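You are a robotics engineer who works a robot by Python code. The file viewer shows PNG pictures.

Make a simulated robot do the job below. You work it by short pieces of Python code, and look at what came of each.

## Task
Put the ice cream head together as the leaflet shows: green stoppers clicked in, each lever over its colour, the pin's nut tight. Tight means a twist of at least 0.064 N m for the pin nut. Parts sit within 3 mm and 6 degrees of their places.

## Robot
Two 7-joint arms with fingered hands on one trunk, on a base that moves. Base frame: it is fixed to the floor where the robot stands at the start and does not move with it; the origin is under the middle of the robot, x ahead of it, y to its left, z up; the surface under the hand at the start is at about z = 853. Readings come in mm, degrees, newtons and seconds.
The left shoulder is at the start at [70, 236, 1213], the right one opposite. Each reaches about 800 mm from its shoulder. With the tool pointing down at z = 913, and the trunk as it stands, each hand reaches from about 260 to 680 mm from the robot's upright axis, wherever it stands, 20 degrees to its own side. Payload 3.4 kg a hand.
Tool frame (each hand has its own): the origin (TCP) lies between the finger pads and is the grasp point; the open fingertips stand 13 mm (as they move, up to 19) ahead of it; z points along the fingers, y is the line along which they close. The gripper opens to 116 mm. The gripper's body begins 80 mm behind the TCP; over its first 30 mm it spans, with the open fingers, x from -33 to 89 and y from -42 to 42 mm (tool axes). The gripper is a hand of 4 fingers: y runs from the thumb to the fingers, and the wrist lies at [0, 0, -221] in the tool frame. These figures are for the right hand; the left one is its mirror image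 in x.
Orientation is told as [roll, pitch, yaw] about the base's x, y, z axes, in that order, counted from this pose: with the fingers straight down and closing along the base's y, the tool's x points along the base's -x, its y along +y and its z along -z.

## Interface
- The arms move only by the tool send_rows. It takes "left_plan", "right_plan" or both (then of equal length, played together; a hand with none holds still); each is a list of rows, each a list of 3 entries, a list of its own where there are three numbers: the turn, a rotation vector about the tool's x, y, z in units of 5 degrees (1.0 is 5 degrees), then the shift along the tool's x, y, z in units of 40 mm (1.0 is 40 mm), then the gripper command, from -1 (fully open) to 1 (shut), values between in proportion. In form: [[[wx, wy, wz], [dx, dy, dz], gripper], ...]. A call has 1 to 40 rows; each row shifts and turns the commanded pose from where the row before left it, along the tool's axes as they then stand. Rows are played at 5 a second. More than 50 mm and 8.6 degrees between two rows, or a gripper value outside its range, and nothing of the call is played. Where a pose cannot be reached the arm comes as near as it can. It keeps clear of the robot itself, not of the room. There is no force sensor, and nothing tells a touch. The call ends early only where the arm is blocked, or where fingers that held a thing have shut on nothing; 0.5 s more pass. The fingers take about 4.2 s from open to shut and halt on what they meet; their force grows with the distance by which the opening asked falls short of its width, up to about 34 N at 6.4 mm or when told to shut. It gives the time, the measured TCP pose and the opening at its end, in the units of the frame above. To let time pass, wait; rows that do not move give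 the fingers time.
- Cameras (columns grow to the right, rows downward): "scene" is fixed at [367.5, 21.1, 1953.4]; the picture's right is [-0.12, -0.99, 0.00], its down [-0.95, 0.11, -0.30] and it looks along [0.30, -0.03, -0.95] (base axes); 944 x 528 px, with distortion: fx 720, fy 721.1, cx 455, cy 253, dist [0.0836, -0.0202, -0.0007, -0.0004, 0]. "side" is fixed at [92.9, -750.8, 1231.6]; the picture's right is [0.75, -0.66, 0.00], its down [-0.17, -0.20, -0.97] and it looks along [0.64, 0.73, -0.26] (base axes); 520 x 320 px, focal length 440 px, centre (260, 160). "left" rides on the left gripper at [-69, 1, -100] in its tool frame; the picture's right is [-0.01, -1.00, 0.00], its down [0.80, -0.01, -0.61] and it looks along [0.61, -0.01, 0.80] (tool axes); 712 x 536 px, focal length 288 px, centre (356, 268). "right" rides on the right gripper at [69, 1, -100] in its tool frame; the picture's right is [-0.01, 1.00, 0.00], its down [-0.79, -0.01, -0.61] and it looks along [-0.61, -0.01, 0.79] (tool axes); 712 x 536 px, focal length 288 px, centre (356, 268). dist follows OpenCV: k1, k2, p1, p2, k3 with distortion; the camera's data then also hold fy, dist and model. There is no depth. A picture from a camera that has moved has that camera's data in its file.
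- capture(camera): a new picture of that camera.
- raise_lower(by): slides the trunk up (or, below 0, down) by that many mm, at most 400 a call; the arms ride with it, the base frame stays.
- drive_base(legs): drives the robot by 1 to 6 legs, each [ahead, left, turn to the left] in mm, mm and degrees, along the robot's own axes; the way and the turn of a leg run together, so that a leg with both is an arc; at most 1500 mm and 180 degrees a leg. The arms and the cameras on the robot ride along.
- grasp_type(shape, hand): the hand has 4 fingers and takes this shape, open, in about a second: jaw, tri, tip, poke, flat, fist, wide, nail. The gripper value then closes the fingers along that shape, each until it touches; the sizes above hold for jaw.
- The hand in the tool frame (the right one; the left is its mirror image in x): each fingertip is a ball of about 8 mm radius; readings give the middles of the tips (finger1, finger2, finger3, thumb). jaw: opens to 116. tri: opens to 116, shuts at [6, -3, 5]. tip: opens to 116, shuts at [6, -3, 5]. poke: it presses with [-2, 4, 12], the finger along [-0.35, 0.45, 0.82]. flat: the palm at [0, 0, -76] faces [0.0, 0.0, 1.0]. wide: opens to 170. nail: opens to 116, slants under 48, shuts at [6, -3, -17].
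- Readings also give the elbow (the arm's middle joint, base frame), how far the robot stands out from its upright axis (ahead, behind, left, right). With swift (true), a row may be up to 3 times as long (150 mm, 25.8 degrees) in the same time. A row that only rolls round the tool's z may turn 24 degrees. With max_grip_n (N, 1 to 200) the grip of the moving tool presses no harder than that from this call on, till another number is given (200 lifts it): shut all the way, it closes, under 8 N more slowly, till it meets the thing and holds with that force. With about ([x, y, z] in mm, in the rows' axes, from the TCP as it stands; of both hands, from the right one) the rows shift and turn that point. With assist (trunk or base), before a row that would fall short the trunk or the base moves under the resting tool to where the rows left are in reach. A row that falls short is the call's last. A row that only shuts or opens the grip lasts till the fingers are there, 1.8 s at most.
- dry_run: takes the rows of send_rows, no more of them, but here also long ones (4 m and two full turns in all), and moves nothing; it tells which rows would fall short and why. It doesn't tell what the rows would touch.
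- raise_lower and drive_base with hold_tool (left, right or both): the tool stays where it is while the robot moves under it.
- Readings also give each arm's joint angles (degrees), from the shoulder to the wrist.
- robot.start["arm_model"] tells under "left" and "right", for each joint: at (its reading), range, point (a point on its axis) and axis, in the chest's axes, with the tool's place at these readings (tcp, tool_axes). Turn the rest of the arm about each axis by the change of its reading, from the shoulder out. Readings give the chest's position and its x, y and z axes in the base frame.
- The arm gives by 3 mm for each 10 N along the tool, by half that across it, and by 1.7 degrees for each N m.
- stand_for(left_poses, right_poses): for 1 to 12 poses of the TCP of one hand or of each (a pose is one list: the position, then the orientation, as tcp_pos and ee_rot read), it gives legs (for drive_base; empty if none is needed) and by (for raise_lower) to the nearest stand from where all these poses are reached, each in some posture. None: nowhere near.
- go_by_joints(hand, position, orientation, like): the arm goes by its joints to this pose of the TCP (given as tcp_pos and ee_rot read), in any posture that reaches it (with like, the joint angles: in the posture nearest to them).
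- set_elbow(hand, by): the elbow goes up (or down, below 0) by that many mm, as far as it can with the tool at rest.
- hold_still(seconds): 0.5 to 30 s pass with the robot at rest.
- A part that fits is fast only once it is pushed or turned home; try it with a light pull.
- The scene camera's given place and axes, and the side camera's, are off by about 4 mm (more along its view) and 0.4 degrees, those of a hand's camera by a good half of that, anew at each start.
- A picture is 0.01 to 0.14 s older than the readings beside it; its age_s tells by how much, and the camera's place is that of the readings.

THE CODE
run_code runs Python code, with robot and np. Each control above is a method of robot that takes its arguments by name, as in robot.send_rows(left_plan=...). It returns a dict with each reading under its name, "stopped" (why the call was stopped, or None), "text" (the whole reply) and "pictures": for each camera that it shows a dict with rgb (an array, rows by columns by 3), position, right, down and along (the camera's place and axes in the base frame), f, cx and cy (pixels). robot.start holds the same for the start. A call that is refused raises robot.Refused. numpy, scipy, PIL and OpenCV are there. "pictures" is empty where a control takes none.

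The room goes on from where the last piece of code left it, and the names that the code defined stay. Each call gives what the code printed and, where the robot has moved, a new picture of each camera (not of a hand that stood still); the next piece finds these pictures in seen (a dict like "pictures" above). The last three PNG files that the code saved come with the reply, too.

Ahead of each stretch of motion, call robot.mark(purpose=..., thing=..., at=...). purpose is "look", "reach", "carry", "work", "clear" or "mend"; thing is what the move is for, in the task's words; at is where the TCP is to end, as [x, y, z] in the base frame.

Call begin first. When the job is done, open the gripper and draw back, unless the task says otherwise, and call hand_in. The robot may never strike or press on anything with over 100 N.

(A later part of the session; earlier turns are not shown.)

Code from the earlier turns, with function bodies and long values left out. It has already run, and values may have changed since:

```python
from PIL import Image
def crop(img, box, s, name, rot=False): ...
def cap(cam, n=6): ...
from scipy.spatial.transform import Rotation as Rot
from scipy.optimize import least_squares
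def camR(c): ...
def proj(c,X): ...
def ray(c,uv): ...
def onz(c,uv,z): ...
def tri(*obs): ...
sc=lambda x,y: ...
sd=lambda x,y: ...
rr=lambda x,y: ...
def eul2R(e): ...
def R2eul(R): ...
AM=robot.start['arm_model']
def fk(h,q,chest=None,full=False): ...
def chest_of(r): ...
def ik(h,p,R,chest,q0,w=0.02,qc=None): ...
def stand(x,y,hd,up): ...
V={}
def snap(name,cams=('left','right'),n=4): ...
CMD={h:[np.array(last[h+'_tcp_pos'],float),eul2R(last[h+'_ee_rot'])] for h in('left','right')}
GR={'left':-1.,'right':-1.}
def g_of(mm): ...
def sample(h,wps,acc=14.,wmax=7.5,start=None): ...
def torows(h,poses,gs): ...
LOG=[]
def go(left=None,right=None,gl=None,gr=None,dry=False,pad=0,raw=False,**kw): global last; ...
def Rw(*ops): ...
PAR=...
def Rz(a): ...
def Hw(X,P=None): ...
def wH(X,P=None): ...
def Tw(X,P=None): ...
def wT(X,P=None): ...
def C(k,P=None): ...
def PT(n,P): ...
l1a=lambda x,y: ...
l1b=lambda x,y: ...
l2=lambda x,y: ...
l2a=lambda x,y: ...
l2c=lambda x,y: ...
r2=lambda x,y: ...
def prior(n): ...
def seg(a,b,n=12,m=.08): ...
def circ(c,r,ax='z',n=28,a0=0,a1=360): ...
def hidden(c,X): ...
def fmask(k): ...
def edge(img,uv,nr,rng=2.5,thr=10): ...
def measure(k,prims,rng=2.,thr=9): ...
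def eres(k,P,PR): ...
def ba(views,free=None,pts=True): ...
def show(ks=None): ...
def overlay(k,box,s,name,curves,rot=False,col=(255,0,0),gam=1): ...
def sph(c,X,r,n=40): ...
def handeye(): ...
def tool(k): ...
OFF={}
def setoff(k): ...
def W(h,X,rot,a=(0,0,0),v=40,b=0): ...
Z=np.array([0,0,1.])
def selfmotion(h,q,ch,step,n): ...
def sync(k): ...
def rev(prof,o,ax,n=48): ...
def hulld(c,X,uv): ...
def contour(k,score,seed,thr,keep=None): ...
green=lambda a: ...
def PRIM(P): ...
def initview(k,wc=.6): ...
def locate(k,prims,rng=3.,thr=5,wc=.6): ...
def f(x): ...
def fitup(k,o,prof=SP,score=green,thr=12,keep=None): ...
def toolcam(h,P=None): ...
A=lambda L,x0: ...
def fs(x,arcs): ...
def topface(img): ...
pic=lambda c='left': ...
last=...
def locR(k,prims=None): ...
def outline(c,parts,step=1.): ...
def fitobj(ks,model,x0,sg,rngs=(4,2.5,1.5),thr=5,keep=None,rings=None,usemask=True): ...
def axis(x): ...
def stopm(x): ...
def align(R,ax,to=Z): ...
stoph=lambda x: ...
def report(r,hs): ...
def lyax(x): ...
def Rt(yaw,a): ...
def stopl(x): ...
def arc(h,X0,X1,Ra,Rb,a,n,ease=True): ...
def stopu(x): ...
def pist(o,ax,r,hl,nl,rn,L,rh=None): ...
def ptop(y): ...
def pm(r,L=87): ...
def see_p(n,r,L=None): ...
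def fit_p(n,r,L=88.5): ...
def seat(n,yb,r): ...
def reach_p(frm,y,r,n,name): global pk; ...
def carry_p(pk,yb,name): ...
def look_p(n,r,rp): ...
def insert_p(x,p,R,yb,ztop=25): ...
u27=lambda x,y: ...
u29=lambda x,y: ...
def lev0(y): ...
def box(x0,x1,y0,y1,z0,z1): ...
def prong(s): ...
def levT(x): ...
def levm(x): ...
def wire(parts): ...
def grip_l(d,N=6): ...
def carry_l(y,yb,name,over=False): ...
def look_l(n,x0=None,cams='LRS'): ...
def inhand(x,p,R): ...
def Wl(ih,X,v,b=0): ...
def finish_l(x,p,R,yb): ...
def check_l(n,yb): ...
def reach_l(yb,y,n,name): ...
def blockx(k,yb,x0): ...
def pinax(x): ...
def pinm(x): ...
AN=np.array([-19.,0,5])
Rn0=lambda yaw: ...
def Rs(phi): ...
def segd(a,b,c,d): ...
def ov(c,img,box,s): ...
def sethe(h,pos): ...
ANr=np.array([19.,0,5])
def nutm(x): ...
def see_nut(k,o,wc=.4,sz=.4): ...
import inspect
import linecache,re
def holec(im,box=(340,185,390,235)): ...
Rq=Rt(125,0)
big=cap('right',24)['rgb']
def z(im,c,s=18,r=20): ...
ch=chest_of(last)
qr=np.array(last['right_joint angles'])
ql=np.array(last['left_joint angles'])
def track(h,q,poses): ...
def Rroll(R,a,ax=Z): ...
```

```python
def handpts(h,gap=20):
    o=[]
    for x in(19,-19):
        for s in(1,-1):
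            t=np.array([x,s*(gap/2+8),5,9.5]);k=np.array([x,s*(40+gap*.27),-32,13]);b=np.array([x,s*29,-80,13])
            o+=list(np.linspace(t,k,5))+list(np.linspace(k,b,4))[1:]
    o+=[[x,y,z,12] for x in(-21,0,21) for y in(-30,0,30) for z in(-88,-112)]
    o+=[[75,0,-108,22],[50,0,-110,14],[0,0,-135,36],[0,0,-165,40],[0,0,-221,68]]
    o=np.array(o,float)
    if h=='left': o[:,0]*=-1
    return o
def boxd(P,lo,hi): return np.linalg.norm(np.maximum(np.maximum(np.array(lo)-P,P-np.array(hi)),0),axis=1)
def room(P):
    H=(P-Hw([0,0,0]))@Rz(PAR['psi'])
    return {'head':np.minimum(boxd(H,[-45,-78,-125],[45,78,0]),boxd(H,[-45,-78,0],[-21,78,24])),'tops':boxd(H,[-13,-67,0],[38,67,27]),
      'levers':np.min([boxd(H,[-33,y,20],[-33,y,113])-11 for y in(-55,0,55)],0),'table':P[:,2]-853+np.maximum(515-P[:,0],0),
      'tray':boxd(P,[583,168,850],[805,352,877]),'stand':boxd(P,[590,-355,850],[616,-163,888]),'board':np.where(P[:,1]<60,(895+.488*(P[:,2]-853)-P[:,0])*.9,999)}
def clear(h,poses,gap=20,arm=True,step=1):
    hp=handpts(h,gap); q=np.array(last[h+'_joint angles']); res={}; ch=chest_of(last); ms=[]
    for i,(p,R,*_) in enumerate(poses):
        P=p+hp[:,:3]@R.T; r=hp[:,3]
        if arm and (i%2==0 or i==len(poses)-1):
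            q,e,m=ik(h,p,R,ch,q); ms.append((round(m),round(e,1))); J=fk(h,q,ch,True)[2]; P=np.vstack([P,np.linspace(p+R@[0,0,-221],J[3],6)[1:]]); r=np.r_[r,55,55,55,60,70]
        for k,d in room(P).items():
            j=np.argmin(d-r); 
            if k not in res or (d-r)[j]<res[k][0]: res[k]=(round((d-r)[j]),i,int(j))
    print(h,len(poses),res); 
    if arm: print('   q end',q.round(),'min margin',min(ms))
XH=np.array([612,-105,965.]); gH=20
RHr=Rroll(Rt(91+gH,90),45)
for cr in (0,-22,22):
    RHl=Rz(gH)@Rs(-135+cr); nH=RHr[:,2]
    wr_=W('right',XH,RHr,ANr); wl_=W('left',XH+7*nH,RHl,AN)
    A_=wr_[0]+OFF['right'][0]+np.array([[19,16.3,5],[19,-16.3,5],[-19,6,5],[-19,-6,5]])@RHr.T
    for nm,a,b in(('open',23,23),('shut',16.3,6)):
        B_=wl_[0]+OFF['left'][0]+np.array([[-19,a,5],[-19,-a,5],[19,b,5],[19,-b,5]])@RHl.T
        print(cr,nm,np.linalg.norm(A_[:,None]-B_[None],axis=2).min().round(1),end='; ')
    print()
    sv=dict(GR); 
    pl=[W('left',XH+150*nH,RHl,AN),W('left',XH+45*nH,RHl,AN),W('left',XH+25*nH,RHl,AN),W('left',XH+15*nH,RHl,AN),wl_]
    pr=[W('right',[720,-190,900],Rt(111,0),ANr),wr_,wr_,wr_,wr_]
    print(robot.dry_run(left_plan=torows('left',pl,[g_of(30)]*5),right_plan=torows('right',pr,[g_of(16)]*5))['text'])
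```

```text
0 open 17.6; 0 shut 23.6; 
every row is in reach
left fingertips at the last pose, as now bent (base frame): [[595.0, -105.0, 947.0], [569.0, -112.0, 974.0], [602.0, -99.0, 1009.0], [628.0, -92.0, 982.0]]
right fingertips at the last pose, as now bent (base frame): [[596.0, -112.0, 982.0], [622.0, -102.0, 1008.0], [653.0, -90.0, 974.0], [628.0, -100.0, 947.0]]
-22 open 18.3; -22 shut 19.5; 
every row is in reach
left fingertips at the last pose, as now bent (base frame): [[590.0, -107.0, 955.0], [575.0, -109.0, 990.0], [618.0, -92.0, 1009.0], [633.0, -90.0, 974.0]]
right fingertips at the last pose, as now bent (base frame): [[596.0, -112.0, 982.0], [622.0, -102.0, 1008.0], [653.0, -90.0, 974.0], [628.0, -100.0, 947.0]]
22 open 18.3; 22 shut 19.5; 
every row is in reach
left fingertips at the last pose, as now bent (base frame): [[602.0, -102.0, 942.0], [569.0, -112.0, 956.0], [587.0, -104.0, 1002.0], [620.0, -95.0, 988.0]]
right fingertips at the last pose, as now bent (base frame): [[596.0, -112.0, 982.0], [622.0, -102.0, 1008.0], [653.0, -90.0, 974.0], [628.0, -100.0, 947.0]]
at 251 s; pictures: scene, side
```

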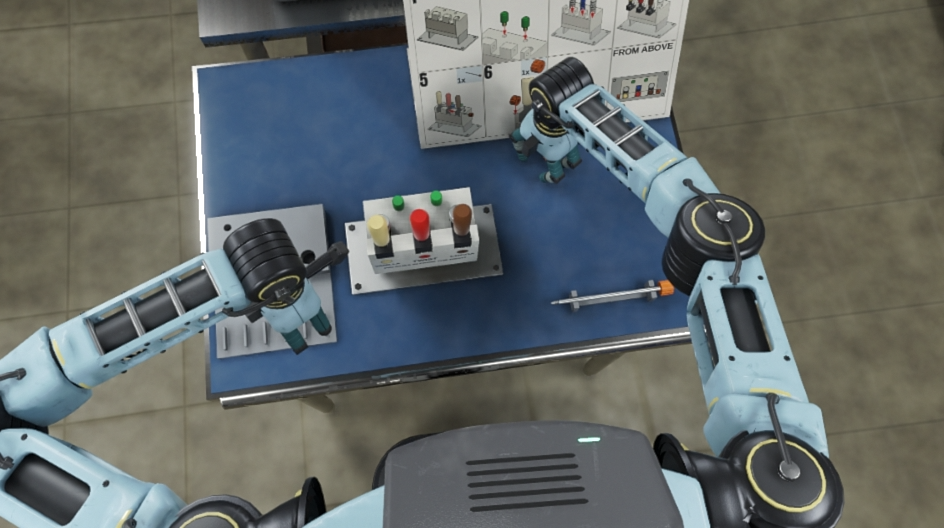

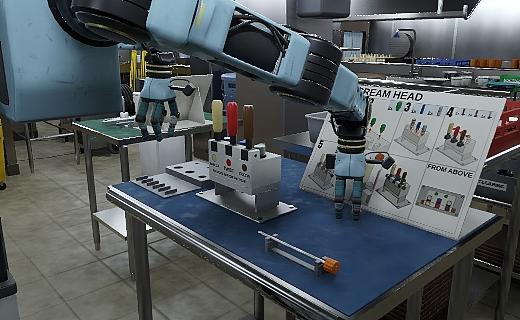

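```python
prev=None
for c_,r in LOG:
    for h in('left','right'):
        t=np.array(r[h+'_fingertips']); 
        g=[t[0,1]-t[3,1]-16,t[1,1]-t[2,1]-16]
        if min(g)<1: print(r['clock'],h,'near/far gap',np.round(g,1),'x',t[:,0],'z',t[:,2])
```

```text
24.1 left near/far gap [0.4 9.4] x [-18.9  19.   19.4 -19.6] z [-2.3  4.2  3.6  2.4]
32.1 left near/far gap [-2.4 12.9] x [-18.9  18.8  19.2 -18.7] z [4.1 4.2 4.3 4.6]
37.8 left near/far gap [-2.9 12.9] x [-19.4  18.8  19.2 -18.5] z [3.8 4.2 4.3 3.8]
40.6 left near/far gap [-2.2 12.9] x [-19.4  18.8  19.2 -18.7] z [3.8 4.2 4.3 3.7]
44.6 left near/far gap [-4.9 -5.2] x [-19.5  19.   19.  -19.2] z [4.8 5.2 5.5 4.9]
46.5 left near/far gap [-3.5 -4.6] x [-18.3  19.2  18.9 -19.1] z [4.5 4.5 1.9 4.6]
47.7 left near/far gap [-3.5 -3.9] x [-18.3  19.2  19.4 -19.1] z [4.5 4.5 2.6 4.6]
51.8 left near/far gap [-2.8 13.7] x [-18.9  19.4  19.6 -18.6] z [3.7 4.8 5.  3.7]
52.6 left near/far gap [-2.8 13.2] x [-18.9  19.4  19.4 -18.6] z [3.7 4.8 3.6 3.7]
60.1 left near/far gap [-3.4 12.6] x [-19.3  19.4  18.9 -19.8] z [4.3 4.2 3.4 4. ]
61.4 left near/far gap [-3.4 13. ] x [-19.3  19.4  18.5 -19.8] z [4.3 4.2 5.7 4. ]
65.4 left near/far gap [-3.4 13. ] x [-19.3  19.4  18.5 -19.8] z [4.3 4.2 5.7 4. ]
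66.6 left near/far gap [-3.4 13. ] x [-19.3  19.4  18.5 -19.8] z [4.3 4.2 5.7 4. ]
74.0 left near/far gap [-4.  13.3] x [-18.6  18.8  19.8 -18.7] z [5.7 5.4 5.9 3.3]
79.0 left near/far gap [-3.5 13.3] x [-19.1  18.8  19.8 -18.7] z [4.1 5.4 5.9 3.3]
81.0 left near/far gap [-3.5 13.3] x [-19.1  18.8  19.8 -18.7] z [4.1 5.4 5.9 3.3]
84.8 left near/far gap [-2.7 -3. ] x [-19.2  18.9  19.2 -19.7] z [6.  4.3 5.6 4.7]
86.6 left near/far gap [-3.1 -2.8] x [-19.3  19.3  19.3 -18.9] z [5.1 4.1 3.8 3.7]
87.6 left near/far gap [-5.  -3.8] x [-18.7  19.4  18.9 -18.9] z [3.5 4.2 4.1 3.7]
92.3 left near/far gap [-4.4 12.1] x [-18.6  18.7  19.2 -19.1] z [4.8 4.6 4.8 4.8]
93.1 left near/far gap [-3.1 13.8] x [-19.   18.7  19.5 -19.4] z [4.2 4.6 3.6 3.5]
104.7 left near/far gap [-4.  20.8] x [-18.5  19.5  18.1 -19.2] z [4.7 5.4 3.9 4.3]
105.9 left near/far gap [-4.  20.8] x [-18.5  19.5  18.1 -19.2] z [4.7 5.4 3.9 4.3]
112.0 left near/far gap [-4.  20.8] x [-18.5  19.5  18.1 -19.2] z [4.7 5.4 3.9 4.3]
117.7 left near/far gap [-4.  20.8] x [-18.5  19.5  18.1 -19.2] z [4.7 5.4 3.9 4.3]
120.7 left near/far gap [-4.  20.8] x [-18.5  19.5  18.1 -19.2] z [4.7 5.4 3.9 4.3]
127.3 left near/far gap [-3.6 17.7] x [-19.3  18.9  19.5 -19. ] z [4.2 5.1 4.9 4.6]
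131.2 left near/far gap [-3.6 17.7] x [-19.1  18.9  19.5 -19. ] z [4.4 5.1 4.9 4.3]
134.4 left near/far gap [-3.6 17.7] x [-19.1  18.9  19.5 -19. ] z [4.4 5.1 4.9 4.3]
143.5 left near/far gap [-2.6 21. ] x [-18.8  18.9  18.6 -19.8] z [4.  5.2 5.  4. ]
149.1 left near/far gap [-2.6 21. ] x [-18.8  18.9  18.6 -19.8] z [4.  5.2 5.  4. ]
155.0 left near/far gap [-2.6 21.4] x [-18.8  18.9  19.  -19.8] z [4.  5.2 3.7 4. ]
165.8 left near/far gap [-4.4 21.7] x [-19.2  19.3  18.6 -18.9] z [3.9 4.7 4.9 4.2]
169.2 left near/far gap [-4.4 21.7] x [-19.2  19.3  18.6 -18.9] z [3.9 4.7 4.9 4.2]
174.9 left near/far gap [-4.4 21.7] x [-19.2  19.3  18.6 -18.9] z [3.9 4.7 4.9 4.2]
178.4 left near/far gap [-4.4 21.7] x [-19.2  19.3  18.6 -18.9] z [3.9 4.7 4.9 4.2]
189.6 left near/far gap [-2.9 21.6] x [-19.2  19.2  19.6 -19.5] z [2.7 3.9 4.7 4.1]
194.9 left near/far gap [-2.9 21.6] x [-19.2  19.2  19.6 -19.5] z [2.7 3.9 4.7 4.1]
200.6 left near/far gap [-2.9 21.6] x [-19.2  19.2  19.6 -19.5] z [2.7 3.9 4.7 4.1]
203.6 left near/far gap [-2.9 21.6] x [-19.2  19.2  19.6 -19.5] z [2.7 3.9 4.7 4.1]
212.3 left near/far gap [-2.8 22.5] x [-18.9  19.7  19.2 -19.4] z [5.5 3.9 4.3 4.9]
217.3 left near/far gap [-2.6 22.2] x [-19.3  18.5  19.2 -18.2] z [4.3 4.8 4.3 4.1]
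223.1 left near/far gap [-2.6 22.2] x [-19.3  18.5  19.2 -18.2] z [4.3 4.8 4.3 4.1]
225.9 left near/far gap [-2.6 22.2] x [-19.3  18.5  19.2 -18.2] z [4.3 4.8 4.3 4.1]
233.2 left near/far gap [-2.5 21.3] x [-19.5  18.5  19.1 -18.8] z [4.  5.1 4.9 3.9]
234.4 left near/far gap [-2.5 21.3] x [-19.5  18.5  19.1 -18.8] z [4.  5.1 4.9 3.9]
234.9 left near/far gap [-2.5 21.3] x [-19.5  18.5  19.1 -18.8] z [4.  5.1 4.9 3.9]
244.7 right near/far gap [16.6 -3.8] x [ 19.5 -20.1 -19.9  19.1] z [5.  3.9 3.7 4.8]
245.7 right near/far gap [16.6 -3.8] x [ 19.5 -20.1 -19.9  19.1] z [5.  3.9 3.7 4.8]
247.4 right near/far gap [-3.4 -4.1] x [ 18.4 -19.7 -18.6  18.5] z [5.  4.9 4.6 5.3]
at 251 s; pictures: none, as the robot has not moved
```

```python
go(right=[(CMD['right'][0]+Rq@[-.5,.4,0],None,5)],gr=0,max_grip_n=4,pad=7); ra=cap('right',4)['rgb']; print(holec(ra))
p0=CMD['right'][0]
go(right=[(p0+Z*8,None,6,4),(p0+[-95,12,10],None,16)],max_grip_n=4); rb=cap('right',4)['rgb']; print(holec(rb))
Image.fromarray(np.hstack([np.array(Image.fromarray((255*(im/255)**.7).astype(np.uint8)).crop((286,140,446,300)).resize((720,720),Image.BICUBIC)) for im in (ra,rb)])).save('a.png')
```

```text
8 rows, clock 253.5
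  right [843.7, -190.4, 866.0] off [-0.3  0.1 -0.8] [-0.2 -0.1  0.1] gap 10.5 tips yz [[16.9, 5.5], [6.3, 4.2], [-5.3, 3.6], [-15.3, 4.4]] q [  69   15  -89   42 -101   72   -7]
[363.42 211.45 233.94]
9 rows, clock 255.9
  right [747.5, -179.0, 874.4] off [-1.5 -0.5 -2.4] [-0.1 -0.1  0. ] gap 10.4 tips yz [[17.7, 5.3], [6.3, 4.2], [-5.3, 3.6], [-15.3, 4.4]] q [  68   34  -92   83 -107   74   16]
[363.6  211.11 223.71]
at 256 s; pictures: scene, right, side, a.png
```

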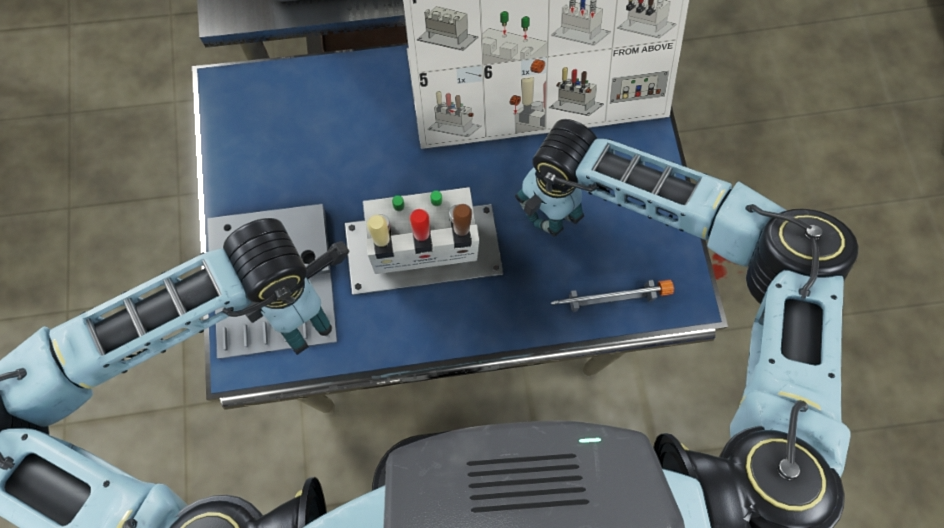

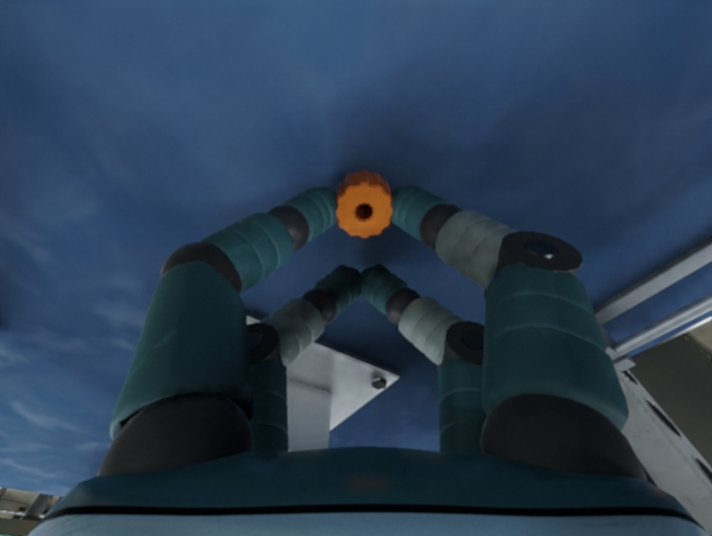

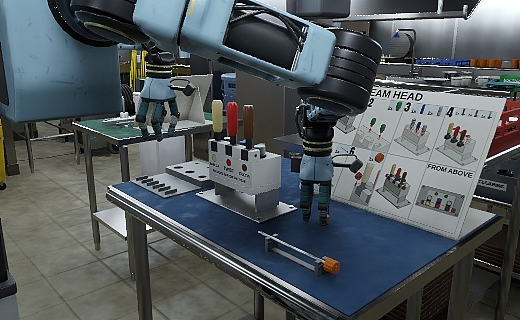

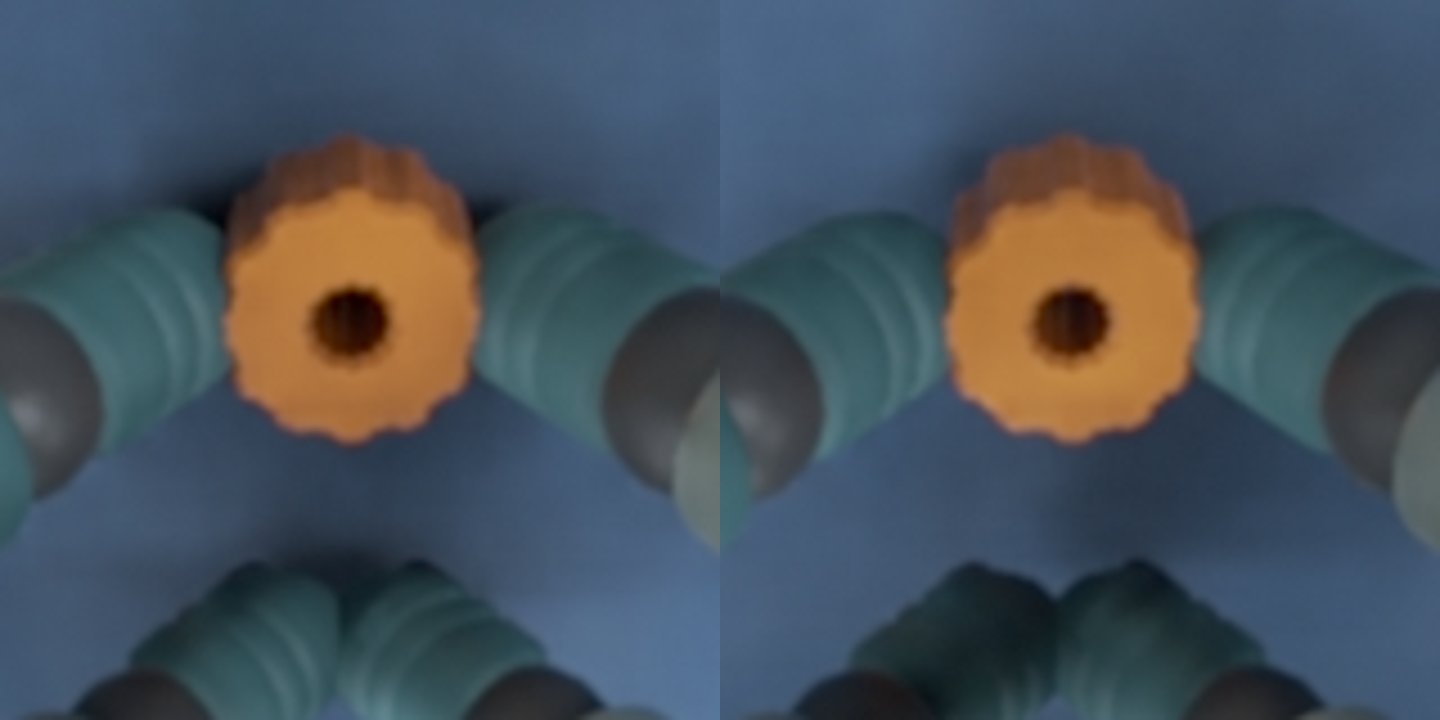

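```python
XH=np.array([612,-112,968.]); gH=20; RHr=Rroll(Rt(91+gH,90),45); nH=RHr[:,2]
def slerp(A,B,u): return A@Rot.from_rotvec(Rot.from_matrix(A.T@B).as_rotvec()*u).as_matrix()
p0,R0_=CMD['right']
wr=[(p0+[-8,0,55],slerp(R0_,RHr,.08),12,25),W('right',XH,RHr,ANr,20)]
clear('right',sample('right',wr),17)
for cr in(-22,0,22):
    RHl=Rz(gH)@Rs(-135+cr)
    wl=[W('left',XH+150*nH+[0,0,10],slerp(CMD['left'][1],RHl,.85),AN,40,50),W('left',XH+42*nH,RHl,AN,25)]
    clear('left',sample('left',wl+[W('left',XH+7*nH,RHl,AN,25)]),30)
```

```text
right 26 {'head': (37, 24, 24), 'tops': (62, 20, 24), 'levers': (53, 24, 24), 'table': (15, 0, 8), 'tray': (277, 25, 24), 'stand': (19, 25, 50), 'board': (103, 0, 12)}
   q end [ 43.  46. -75.  75. -23.  81.  17.] min margin (32, np.float64(0.0))
left 26 {'head': (24, 25, 12), 'tops': (56, 25, 12), 'levers': (30, 3, 50), 'table': (32, 23, 50), 'tray': (48, 22, 54), 'stand': (76, 25, 0), 'board': (273, 25, 50)}
   q end [  4.  33. -56. 106. -25.  20. -68.] min margin (13, np.float64(0.0))
left 24 {'head': (33, 23, 12), 'tops': (65, 23, 12), 'levers': (33, 3, 50), 'table': (46, 23, 54), 'tray': (50, 21, 54), 'stand': (72, 23, 0), 'board': (262, 23, 50)}
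   q end [  5.  33. -57. 106. -28.  20. -86.] min margin (12, np.float64(0.0))
left 23 {'head': (26, 22, 50), 'tops': (65, 22, 50), 'levers': (37, 3, 50), 'table': (46, 22, 54), 'tray': (50, 20, 54), 'stand': (70, 22, 0), 'board': (260, 22, 50)}
   q end [  3.  32. -54. 106. -39.  21. -98.] min margin (12, np.float64(0.0))
at 256 s; pictures: none, as the robot has not moved
```

```python
RHl=Rz(gH)@Rs(-157)
wl=[W('left',XH+150*nH+[0,0,10],slerp(CMD['left'][1],RHl,.85),AN,36,50),W('left',XH+42*nH,RHl,AN,18)]
def hh(pl,pr,gl=30,gr=17):
    N=max(len(pl),len(pr)); pl=pl+[pl[-1]]*(N-len(pl)); pr=pr+[pr[-1]]*(N-len(pr)); a=handpts('left',gl); b=handpts('right',gr)
    return np.round([(np.linalg.norm((l[0]+a[:,:3]@l[1].T)[:,None]-(r[0]+b[:,:3]@r[1].T)[None],axis=2)-a[:,3:]-b[:,3]).min() for l,r in zip(pl,pr)])
d=hh(sample('left',wl),sample('right',wr)); print(d); assert d.min()>10
go(left=wl,right=wr,dry=True)
```

```text
[236. 239. 242. 248. 255. 266. 281. 280. 266. 252. 239. 227. 214. 202. 191. 180. 169. 158. 142. 127. 110.  92.  72.  54.  36.  28.]
26 rows every row is in reach
left fingertips at the last pose, as now bent (base frame): [[577.0, -81.0, 958.0], [562.0, -83.0, 993.0], [605.0, -67.0, 1012.0], [620.0, -64.0, 978.0]]
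right fingertips at the last pose, as now bent (base frame): [[600.0, -117.0, 980.0], [634.0, -105.0, 998.0], [642.0, -102.0, 990.0], [622.0, -109.0, 956.0]]
at 256 s; pictures: scene, side
```

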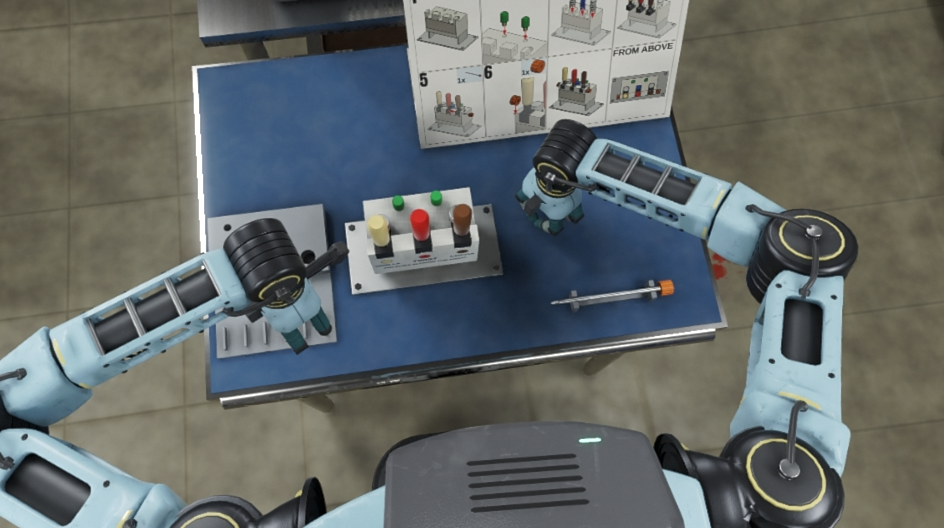

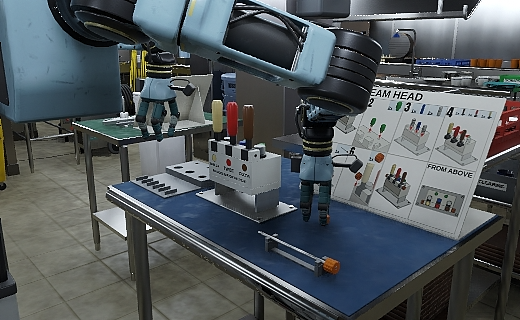

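```python
robot.mark(purpose='carry',thing="the pin's nut (hand to hand)",at=wr[-1][0].round().tolist())
go(left=wl,right=wr,gl=30,max_grip_n=4)
snap('54',('left','right','scene','side'),4); print(holec(V['R54']['rgb']))
crop(255*(V['L54']['rgb']/255)**.7,(206,80,506,330),4,'a.png')
crop(255*(V['R54']['rgb']/255)**.7,(206,80,506,330),4,'b.png')
```

```text
26 rows, clock 261.6
  left [589.8, -70.2, 984.5] off [ 3.3 -0.2 -0.1] [-0.1  0.1  0.3] gap 29.1 tips yz [[23.1, 4.7], [22.4, 5.5], [-23.2, 4.0], [-23.6, 4.9]] q [  8  43 -63 110   1  22 -88]
  right [626.4, -112.1, 981.3] off [-1.4 -0.1 -0.5] [-0.  -0.2 -0.1] gap 10.4 tips yz [[16.8, 5.8], [6.3, 4.2], [-5.3, 3.6], [-15.3, 4.4]] q [ 36  45 -65  75 -29  82  21]
[365.05 211.12 120.11]
at 262 s; pictures: scene, right, left, side, a.png, b.png
```

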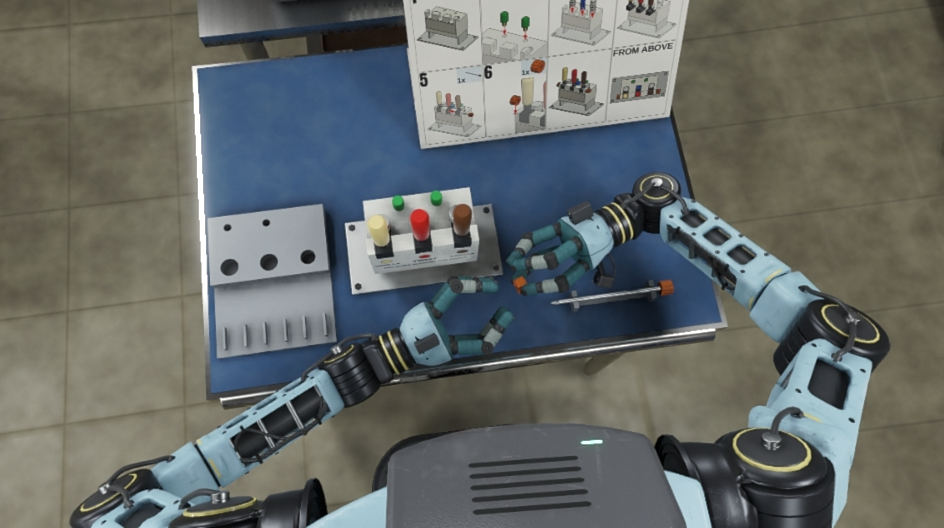

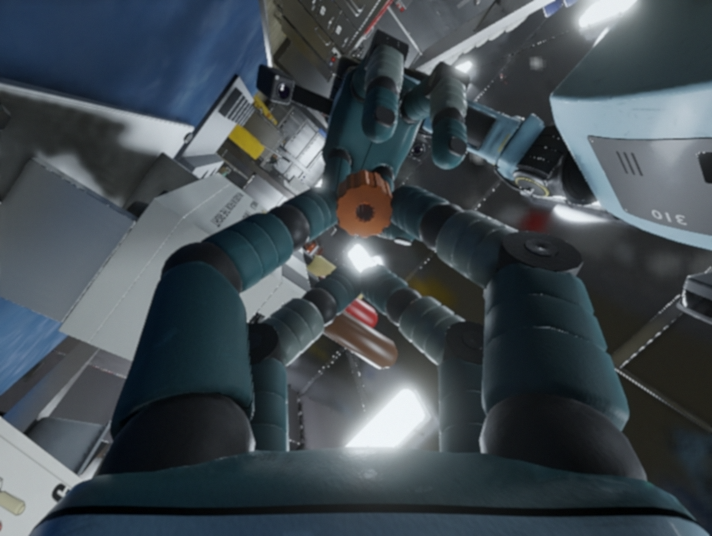

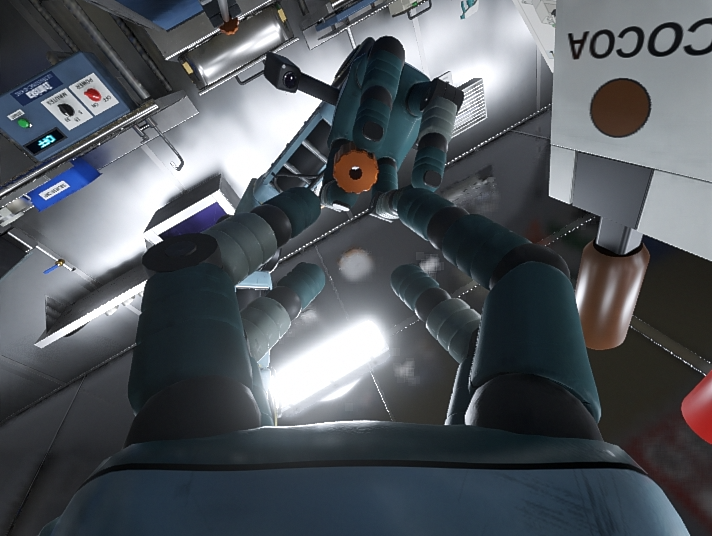

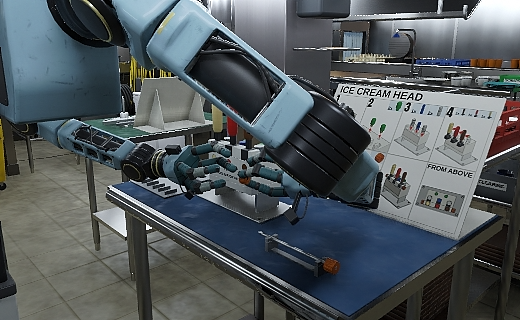

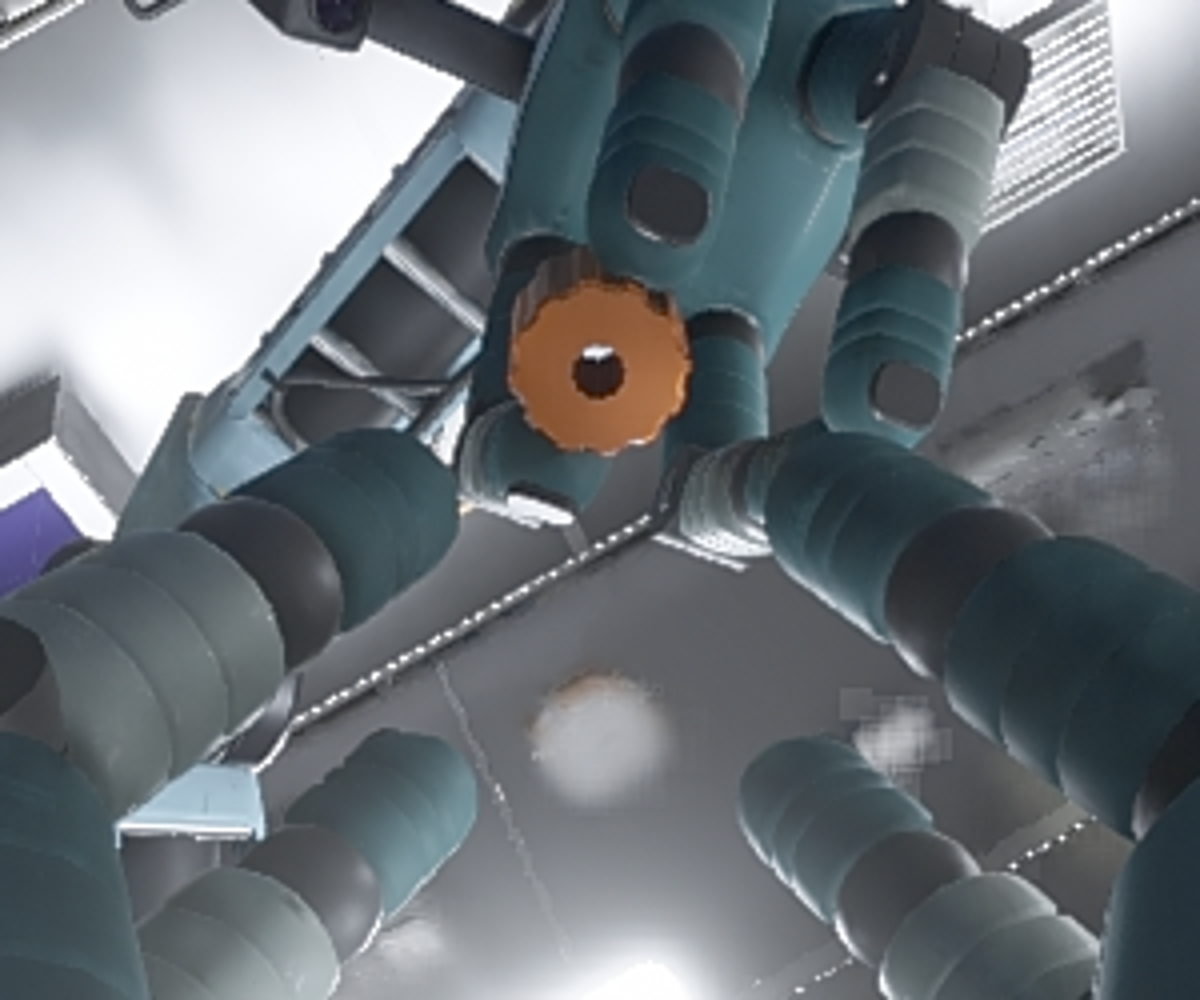

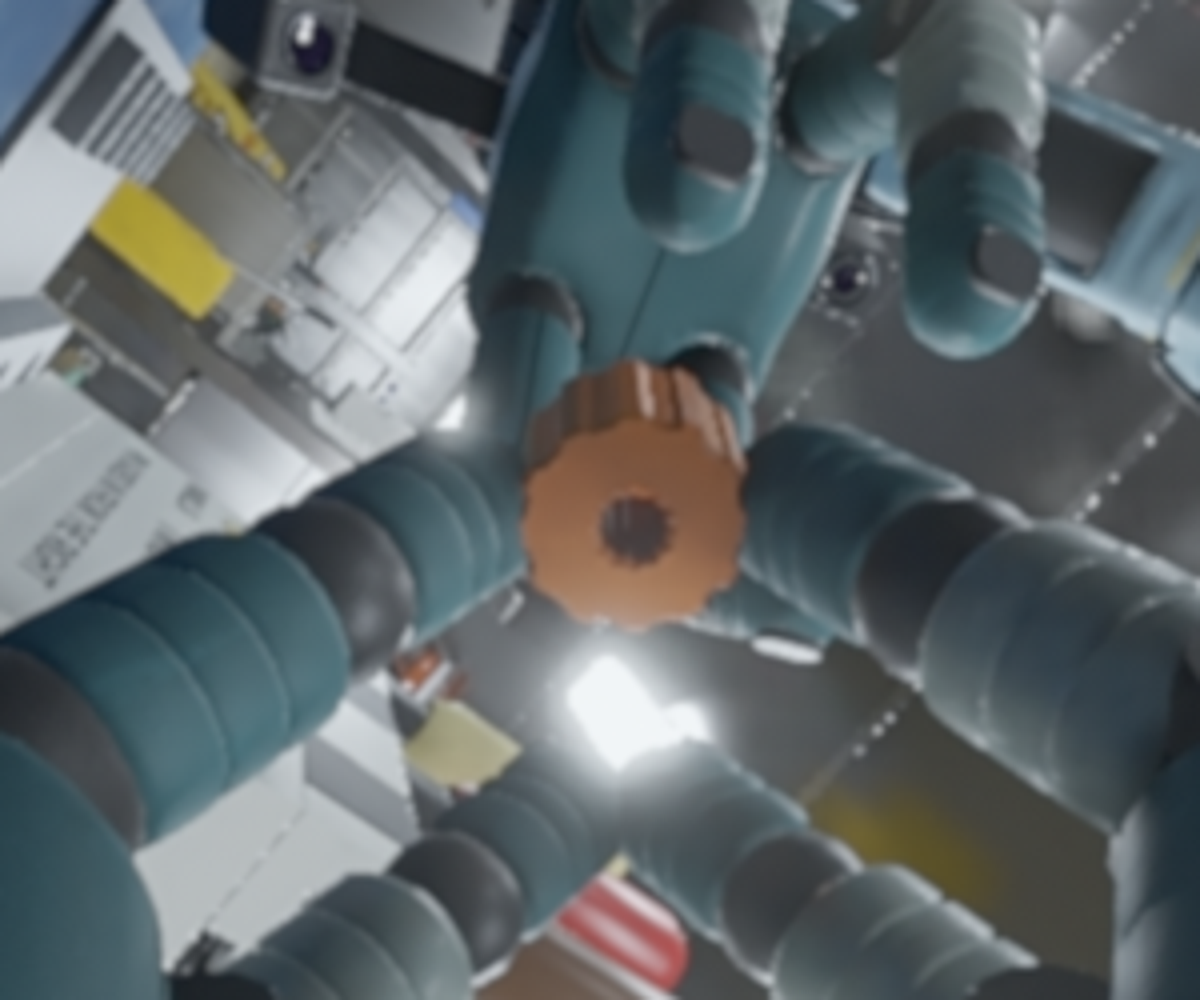

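```python
for k in('L54','R54'): initview(k,.33); setoff(k)
def ringfit(k,c0,ax,r,rng=2.5,n=48,thr=3,freer=True):
    """centre ray of a circle of known axis; returns centre pixel and the apparent radius at the given distance"""
    c=C(k); ax=ax/np.linalg.norm(ax); a=np.cross(ax,c['along']); a/=np.linalg.norm(a); b=np.cross(ax,a); x=np.array([0,0,r],float)
    ring=lambda x: rev([(x[2],0)],c0+a*x[0]+b*x[1],ax,n)[0]
    for rg in(rng*2,rng,rng*.7):
        u=proj(c,ring(x)); t=np.roll(u,-1,0)-np.roll(u,1,0); nn=np.stack([t[:,1],-t[:,0]],1); nn/=np.linalg.norm(nn,axis=1)[:,None]
        d,ok=edge(c['rgb'],u,nn,rg,thr); m=u+nn*d[:,None]
        s=least_squares(lambda x:((proj(c,ring(x))-m)*nn).sum(1)[ok],x,loss='cauchy',f_scale=.6,diff_step=None); x=s.x
    return c0+a*x[0]+b*x[1],x[2],ok.sum(),np.median(np.abs(s.fun))
def hand_over(n,show=True):
    kl,kr='L'+n,'R'+n; pL,RL=tool(kl); pR,RR=tool(kr); ax=RR[:,2]
    cR,r1,n1,e1=ringfit(kr,pR+RR@[18.8,1.3,1.2],ax,3.2); print('inner face in right tool',RR.T@(cR-pR),r1,n1,e1)
    cL,r2,n2,e2=ringfit(kl,cR+14*ax,ax,3.1,rng=3.5); print('outer face in left tool',RL.T@(cL-pL),r2,n2,e2,' by right hand',RL.T@(cR+14*ax-pL),'axis',-RL.T@ax)
    tl=[pL+RL@t for t in V[kl]['tips']]; tr=[pR+RR@t for t in V[kr]['tips']]
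    overlay(kl,(246,80,486,280),5,'a.png',[sph(C(kl),t,7.5) for t in tl+tr]+rev([(11,14),(3.1,14),(11,0)],cR,ax)+[C(kr)['position']],gam=.7)
    overlay(kr,(246,80,486,280),5,'b.png',[sph(C(kr),t,7.5) for t in tl+tr]+rev([(11,14),(3.1,0),(11,0)],cR,ax)+[C(kl)['position']],gam=.7)
    return cR,cL,ax
cR,cL,ax=hand_over('54')
```

```text
L54 tool [589.39 -69.51 984.56] [-101.72   66.3     8.91] minus cmd [ 2.85  0.54 -0.09] [-0.01  0.02  0.36]
R54 tool [ 626.9  -112.46  980.32] [ 89.53 -44.99  21.33] minus cmd [-0.85 -0.45 -1.48] [-0.12 -0.09 -0.09]
inner face in right tool [18.46  1.15  1.2 ] 3.4778733183166044 48 0.3881170877489544
outer face in left tool [-21.48   1.29  36.73] 3.061726650228553 48 0.1532230456973218  by right hand [-20.66   1.64  36.79] axis [-0.08  0.01  1.  ]
at 262 s; pictures: a.png, b.png
```

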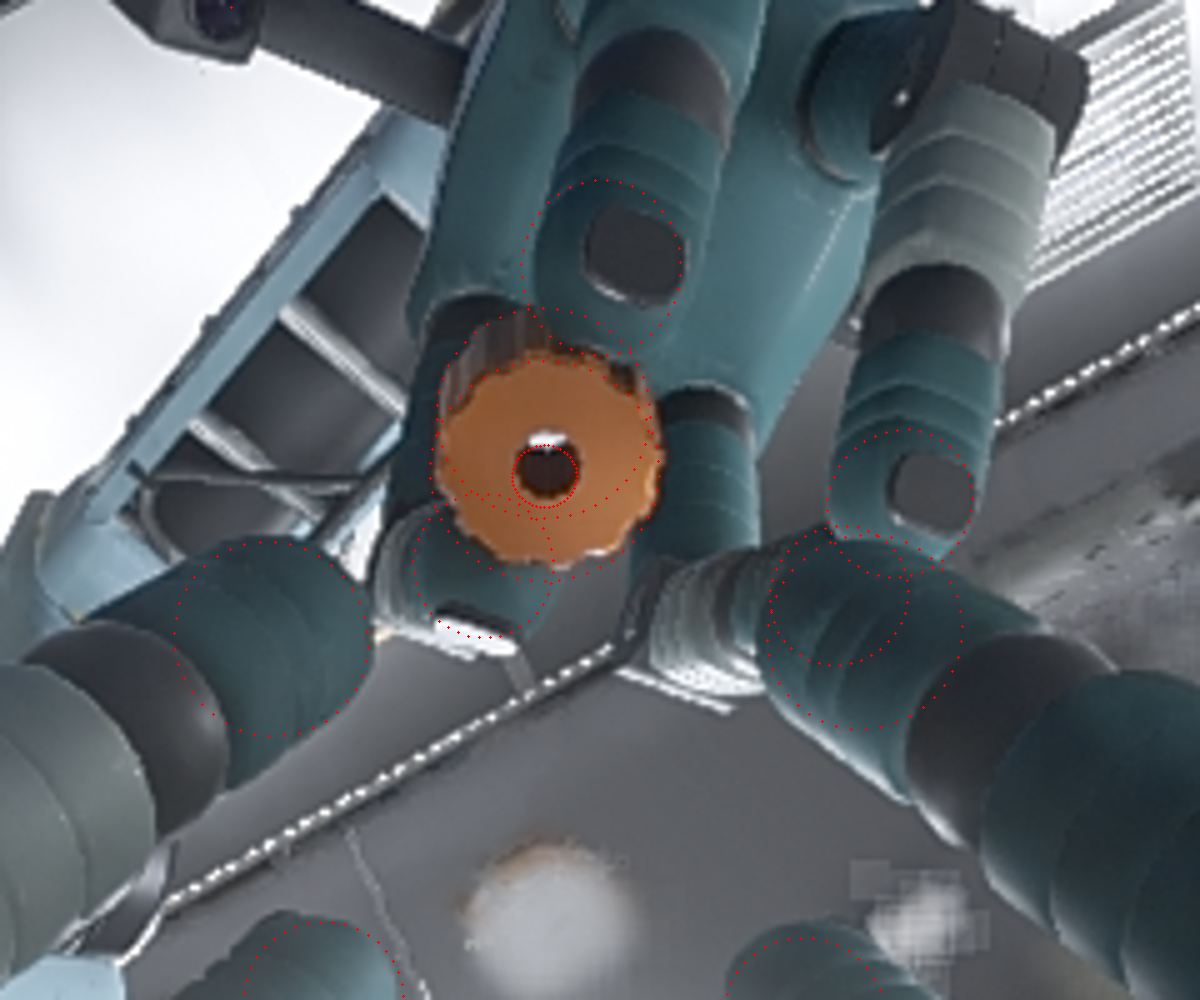

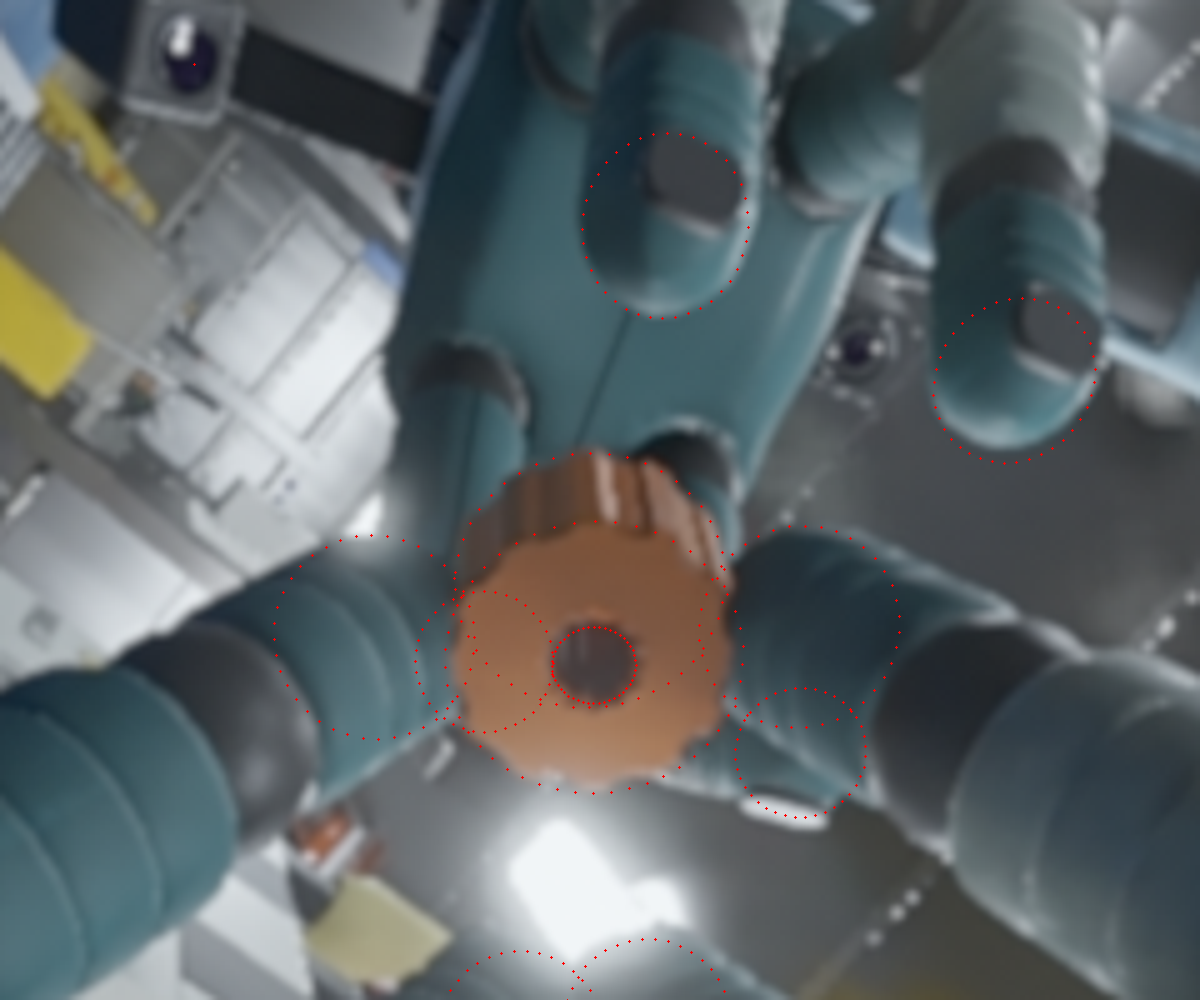

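```python
pL,RL=tool('L54'); tgt=cL-4.0*ax; d=tgt-(pL+RL@np.array([-19.1,0,5])); print(RL.T@d)
p0=CMD['left'][0]
robot.mark(purpose='reach',thing="the pin's nut (hand to hand)",at=(p0+d).round().tolist())
go(left=[(p0+d+18*ax,None,7,4),(p0+d,None,4)])
snap('55',('left','right'),4)
for k in('L55','R55'): initview(k,.5); setoff(k)
cR,cL,ax=hand_over('55')
```

```text
[-2.7   1.32 35.72]
8 rows, clock 264.0
  left [601.1, -103.7, 985.1] off [2.6 0.1 0.5] [-0.   0.   0.3] gap 29.1 tips yz [[23.1, 4.7], [22.4, 5.5], [-23.2, 4.0], [-23.6, 4.9]] q [ 12  36 -65 106  -1  18 -87]
L55 tool [ 601.68 -103.46  984.46] [-101.69   66.39    8.91] minus cmd [ 3.22  0.38 -0.1 ] [-0.01  0.11  0.33]
R55 tool [ 626.99 -112.79  980.16] [ 89.57 -44.99  21.31] minus cmd [-0.76 -0.78 -1.64] [-0.09 -0.09 -0.08]
inner face in right tool [18.45  1.26  1.2 ] 3.3777910824390913 46 0.37561012634634394
outer face in left tool [-19.76   0.89   0.99] 3.111084892485728 48 0.05765699656253268  by right hand [-17.86   0.67   1.14] axis [-0.08  0.01  1.  ]
at 264 s; pictures: scene, left, side, a.png, b.png
```

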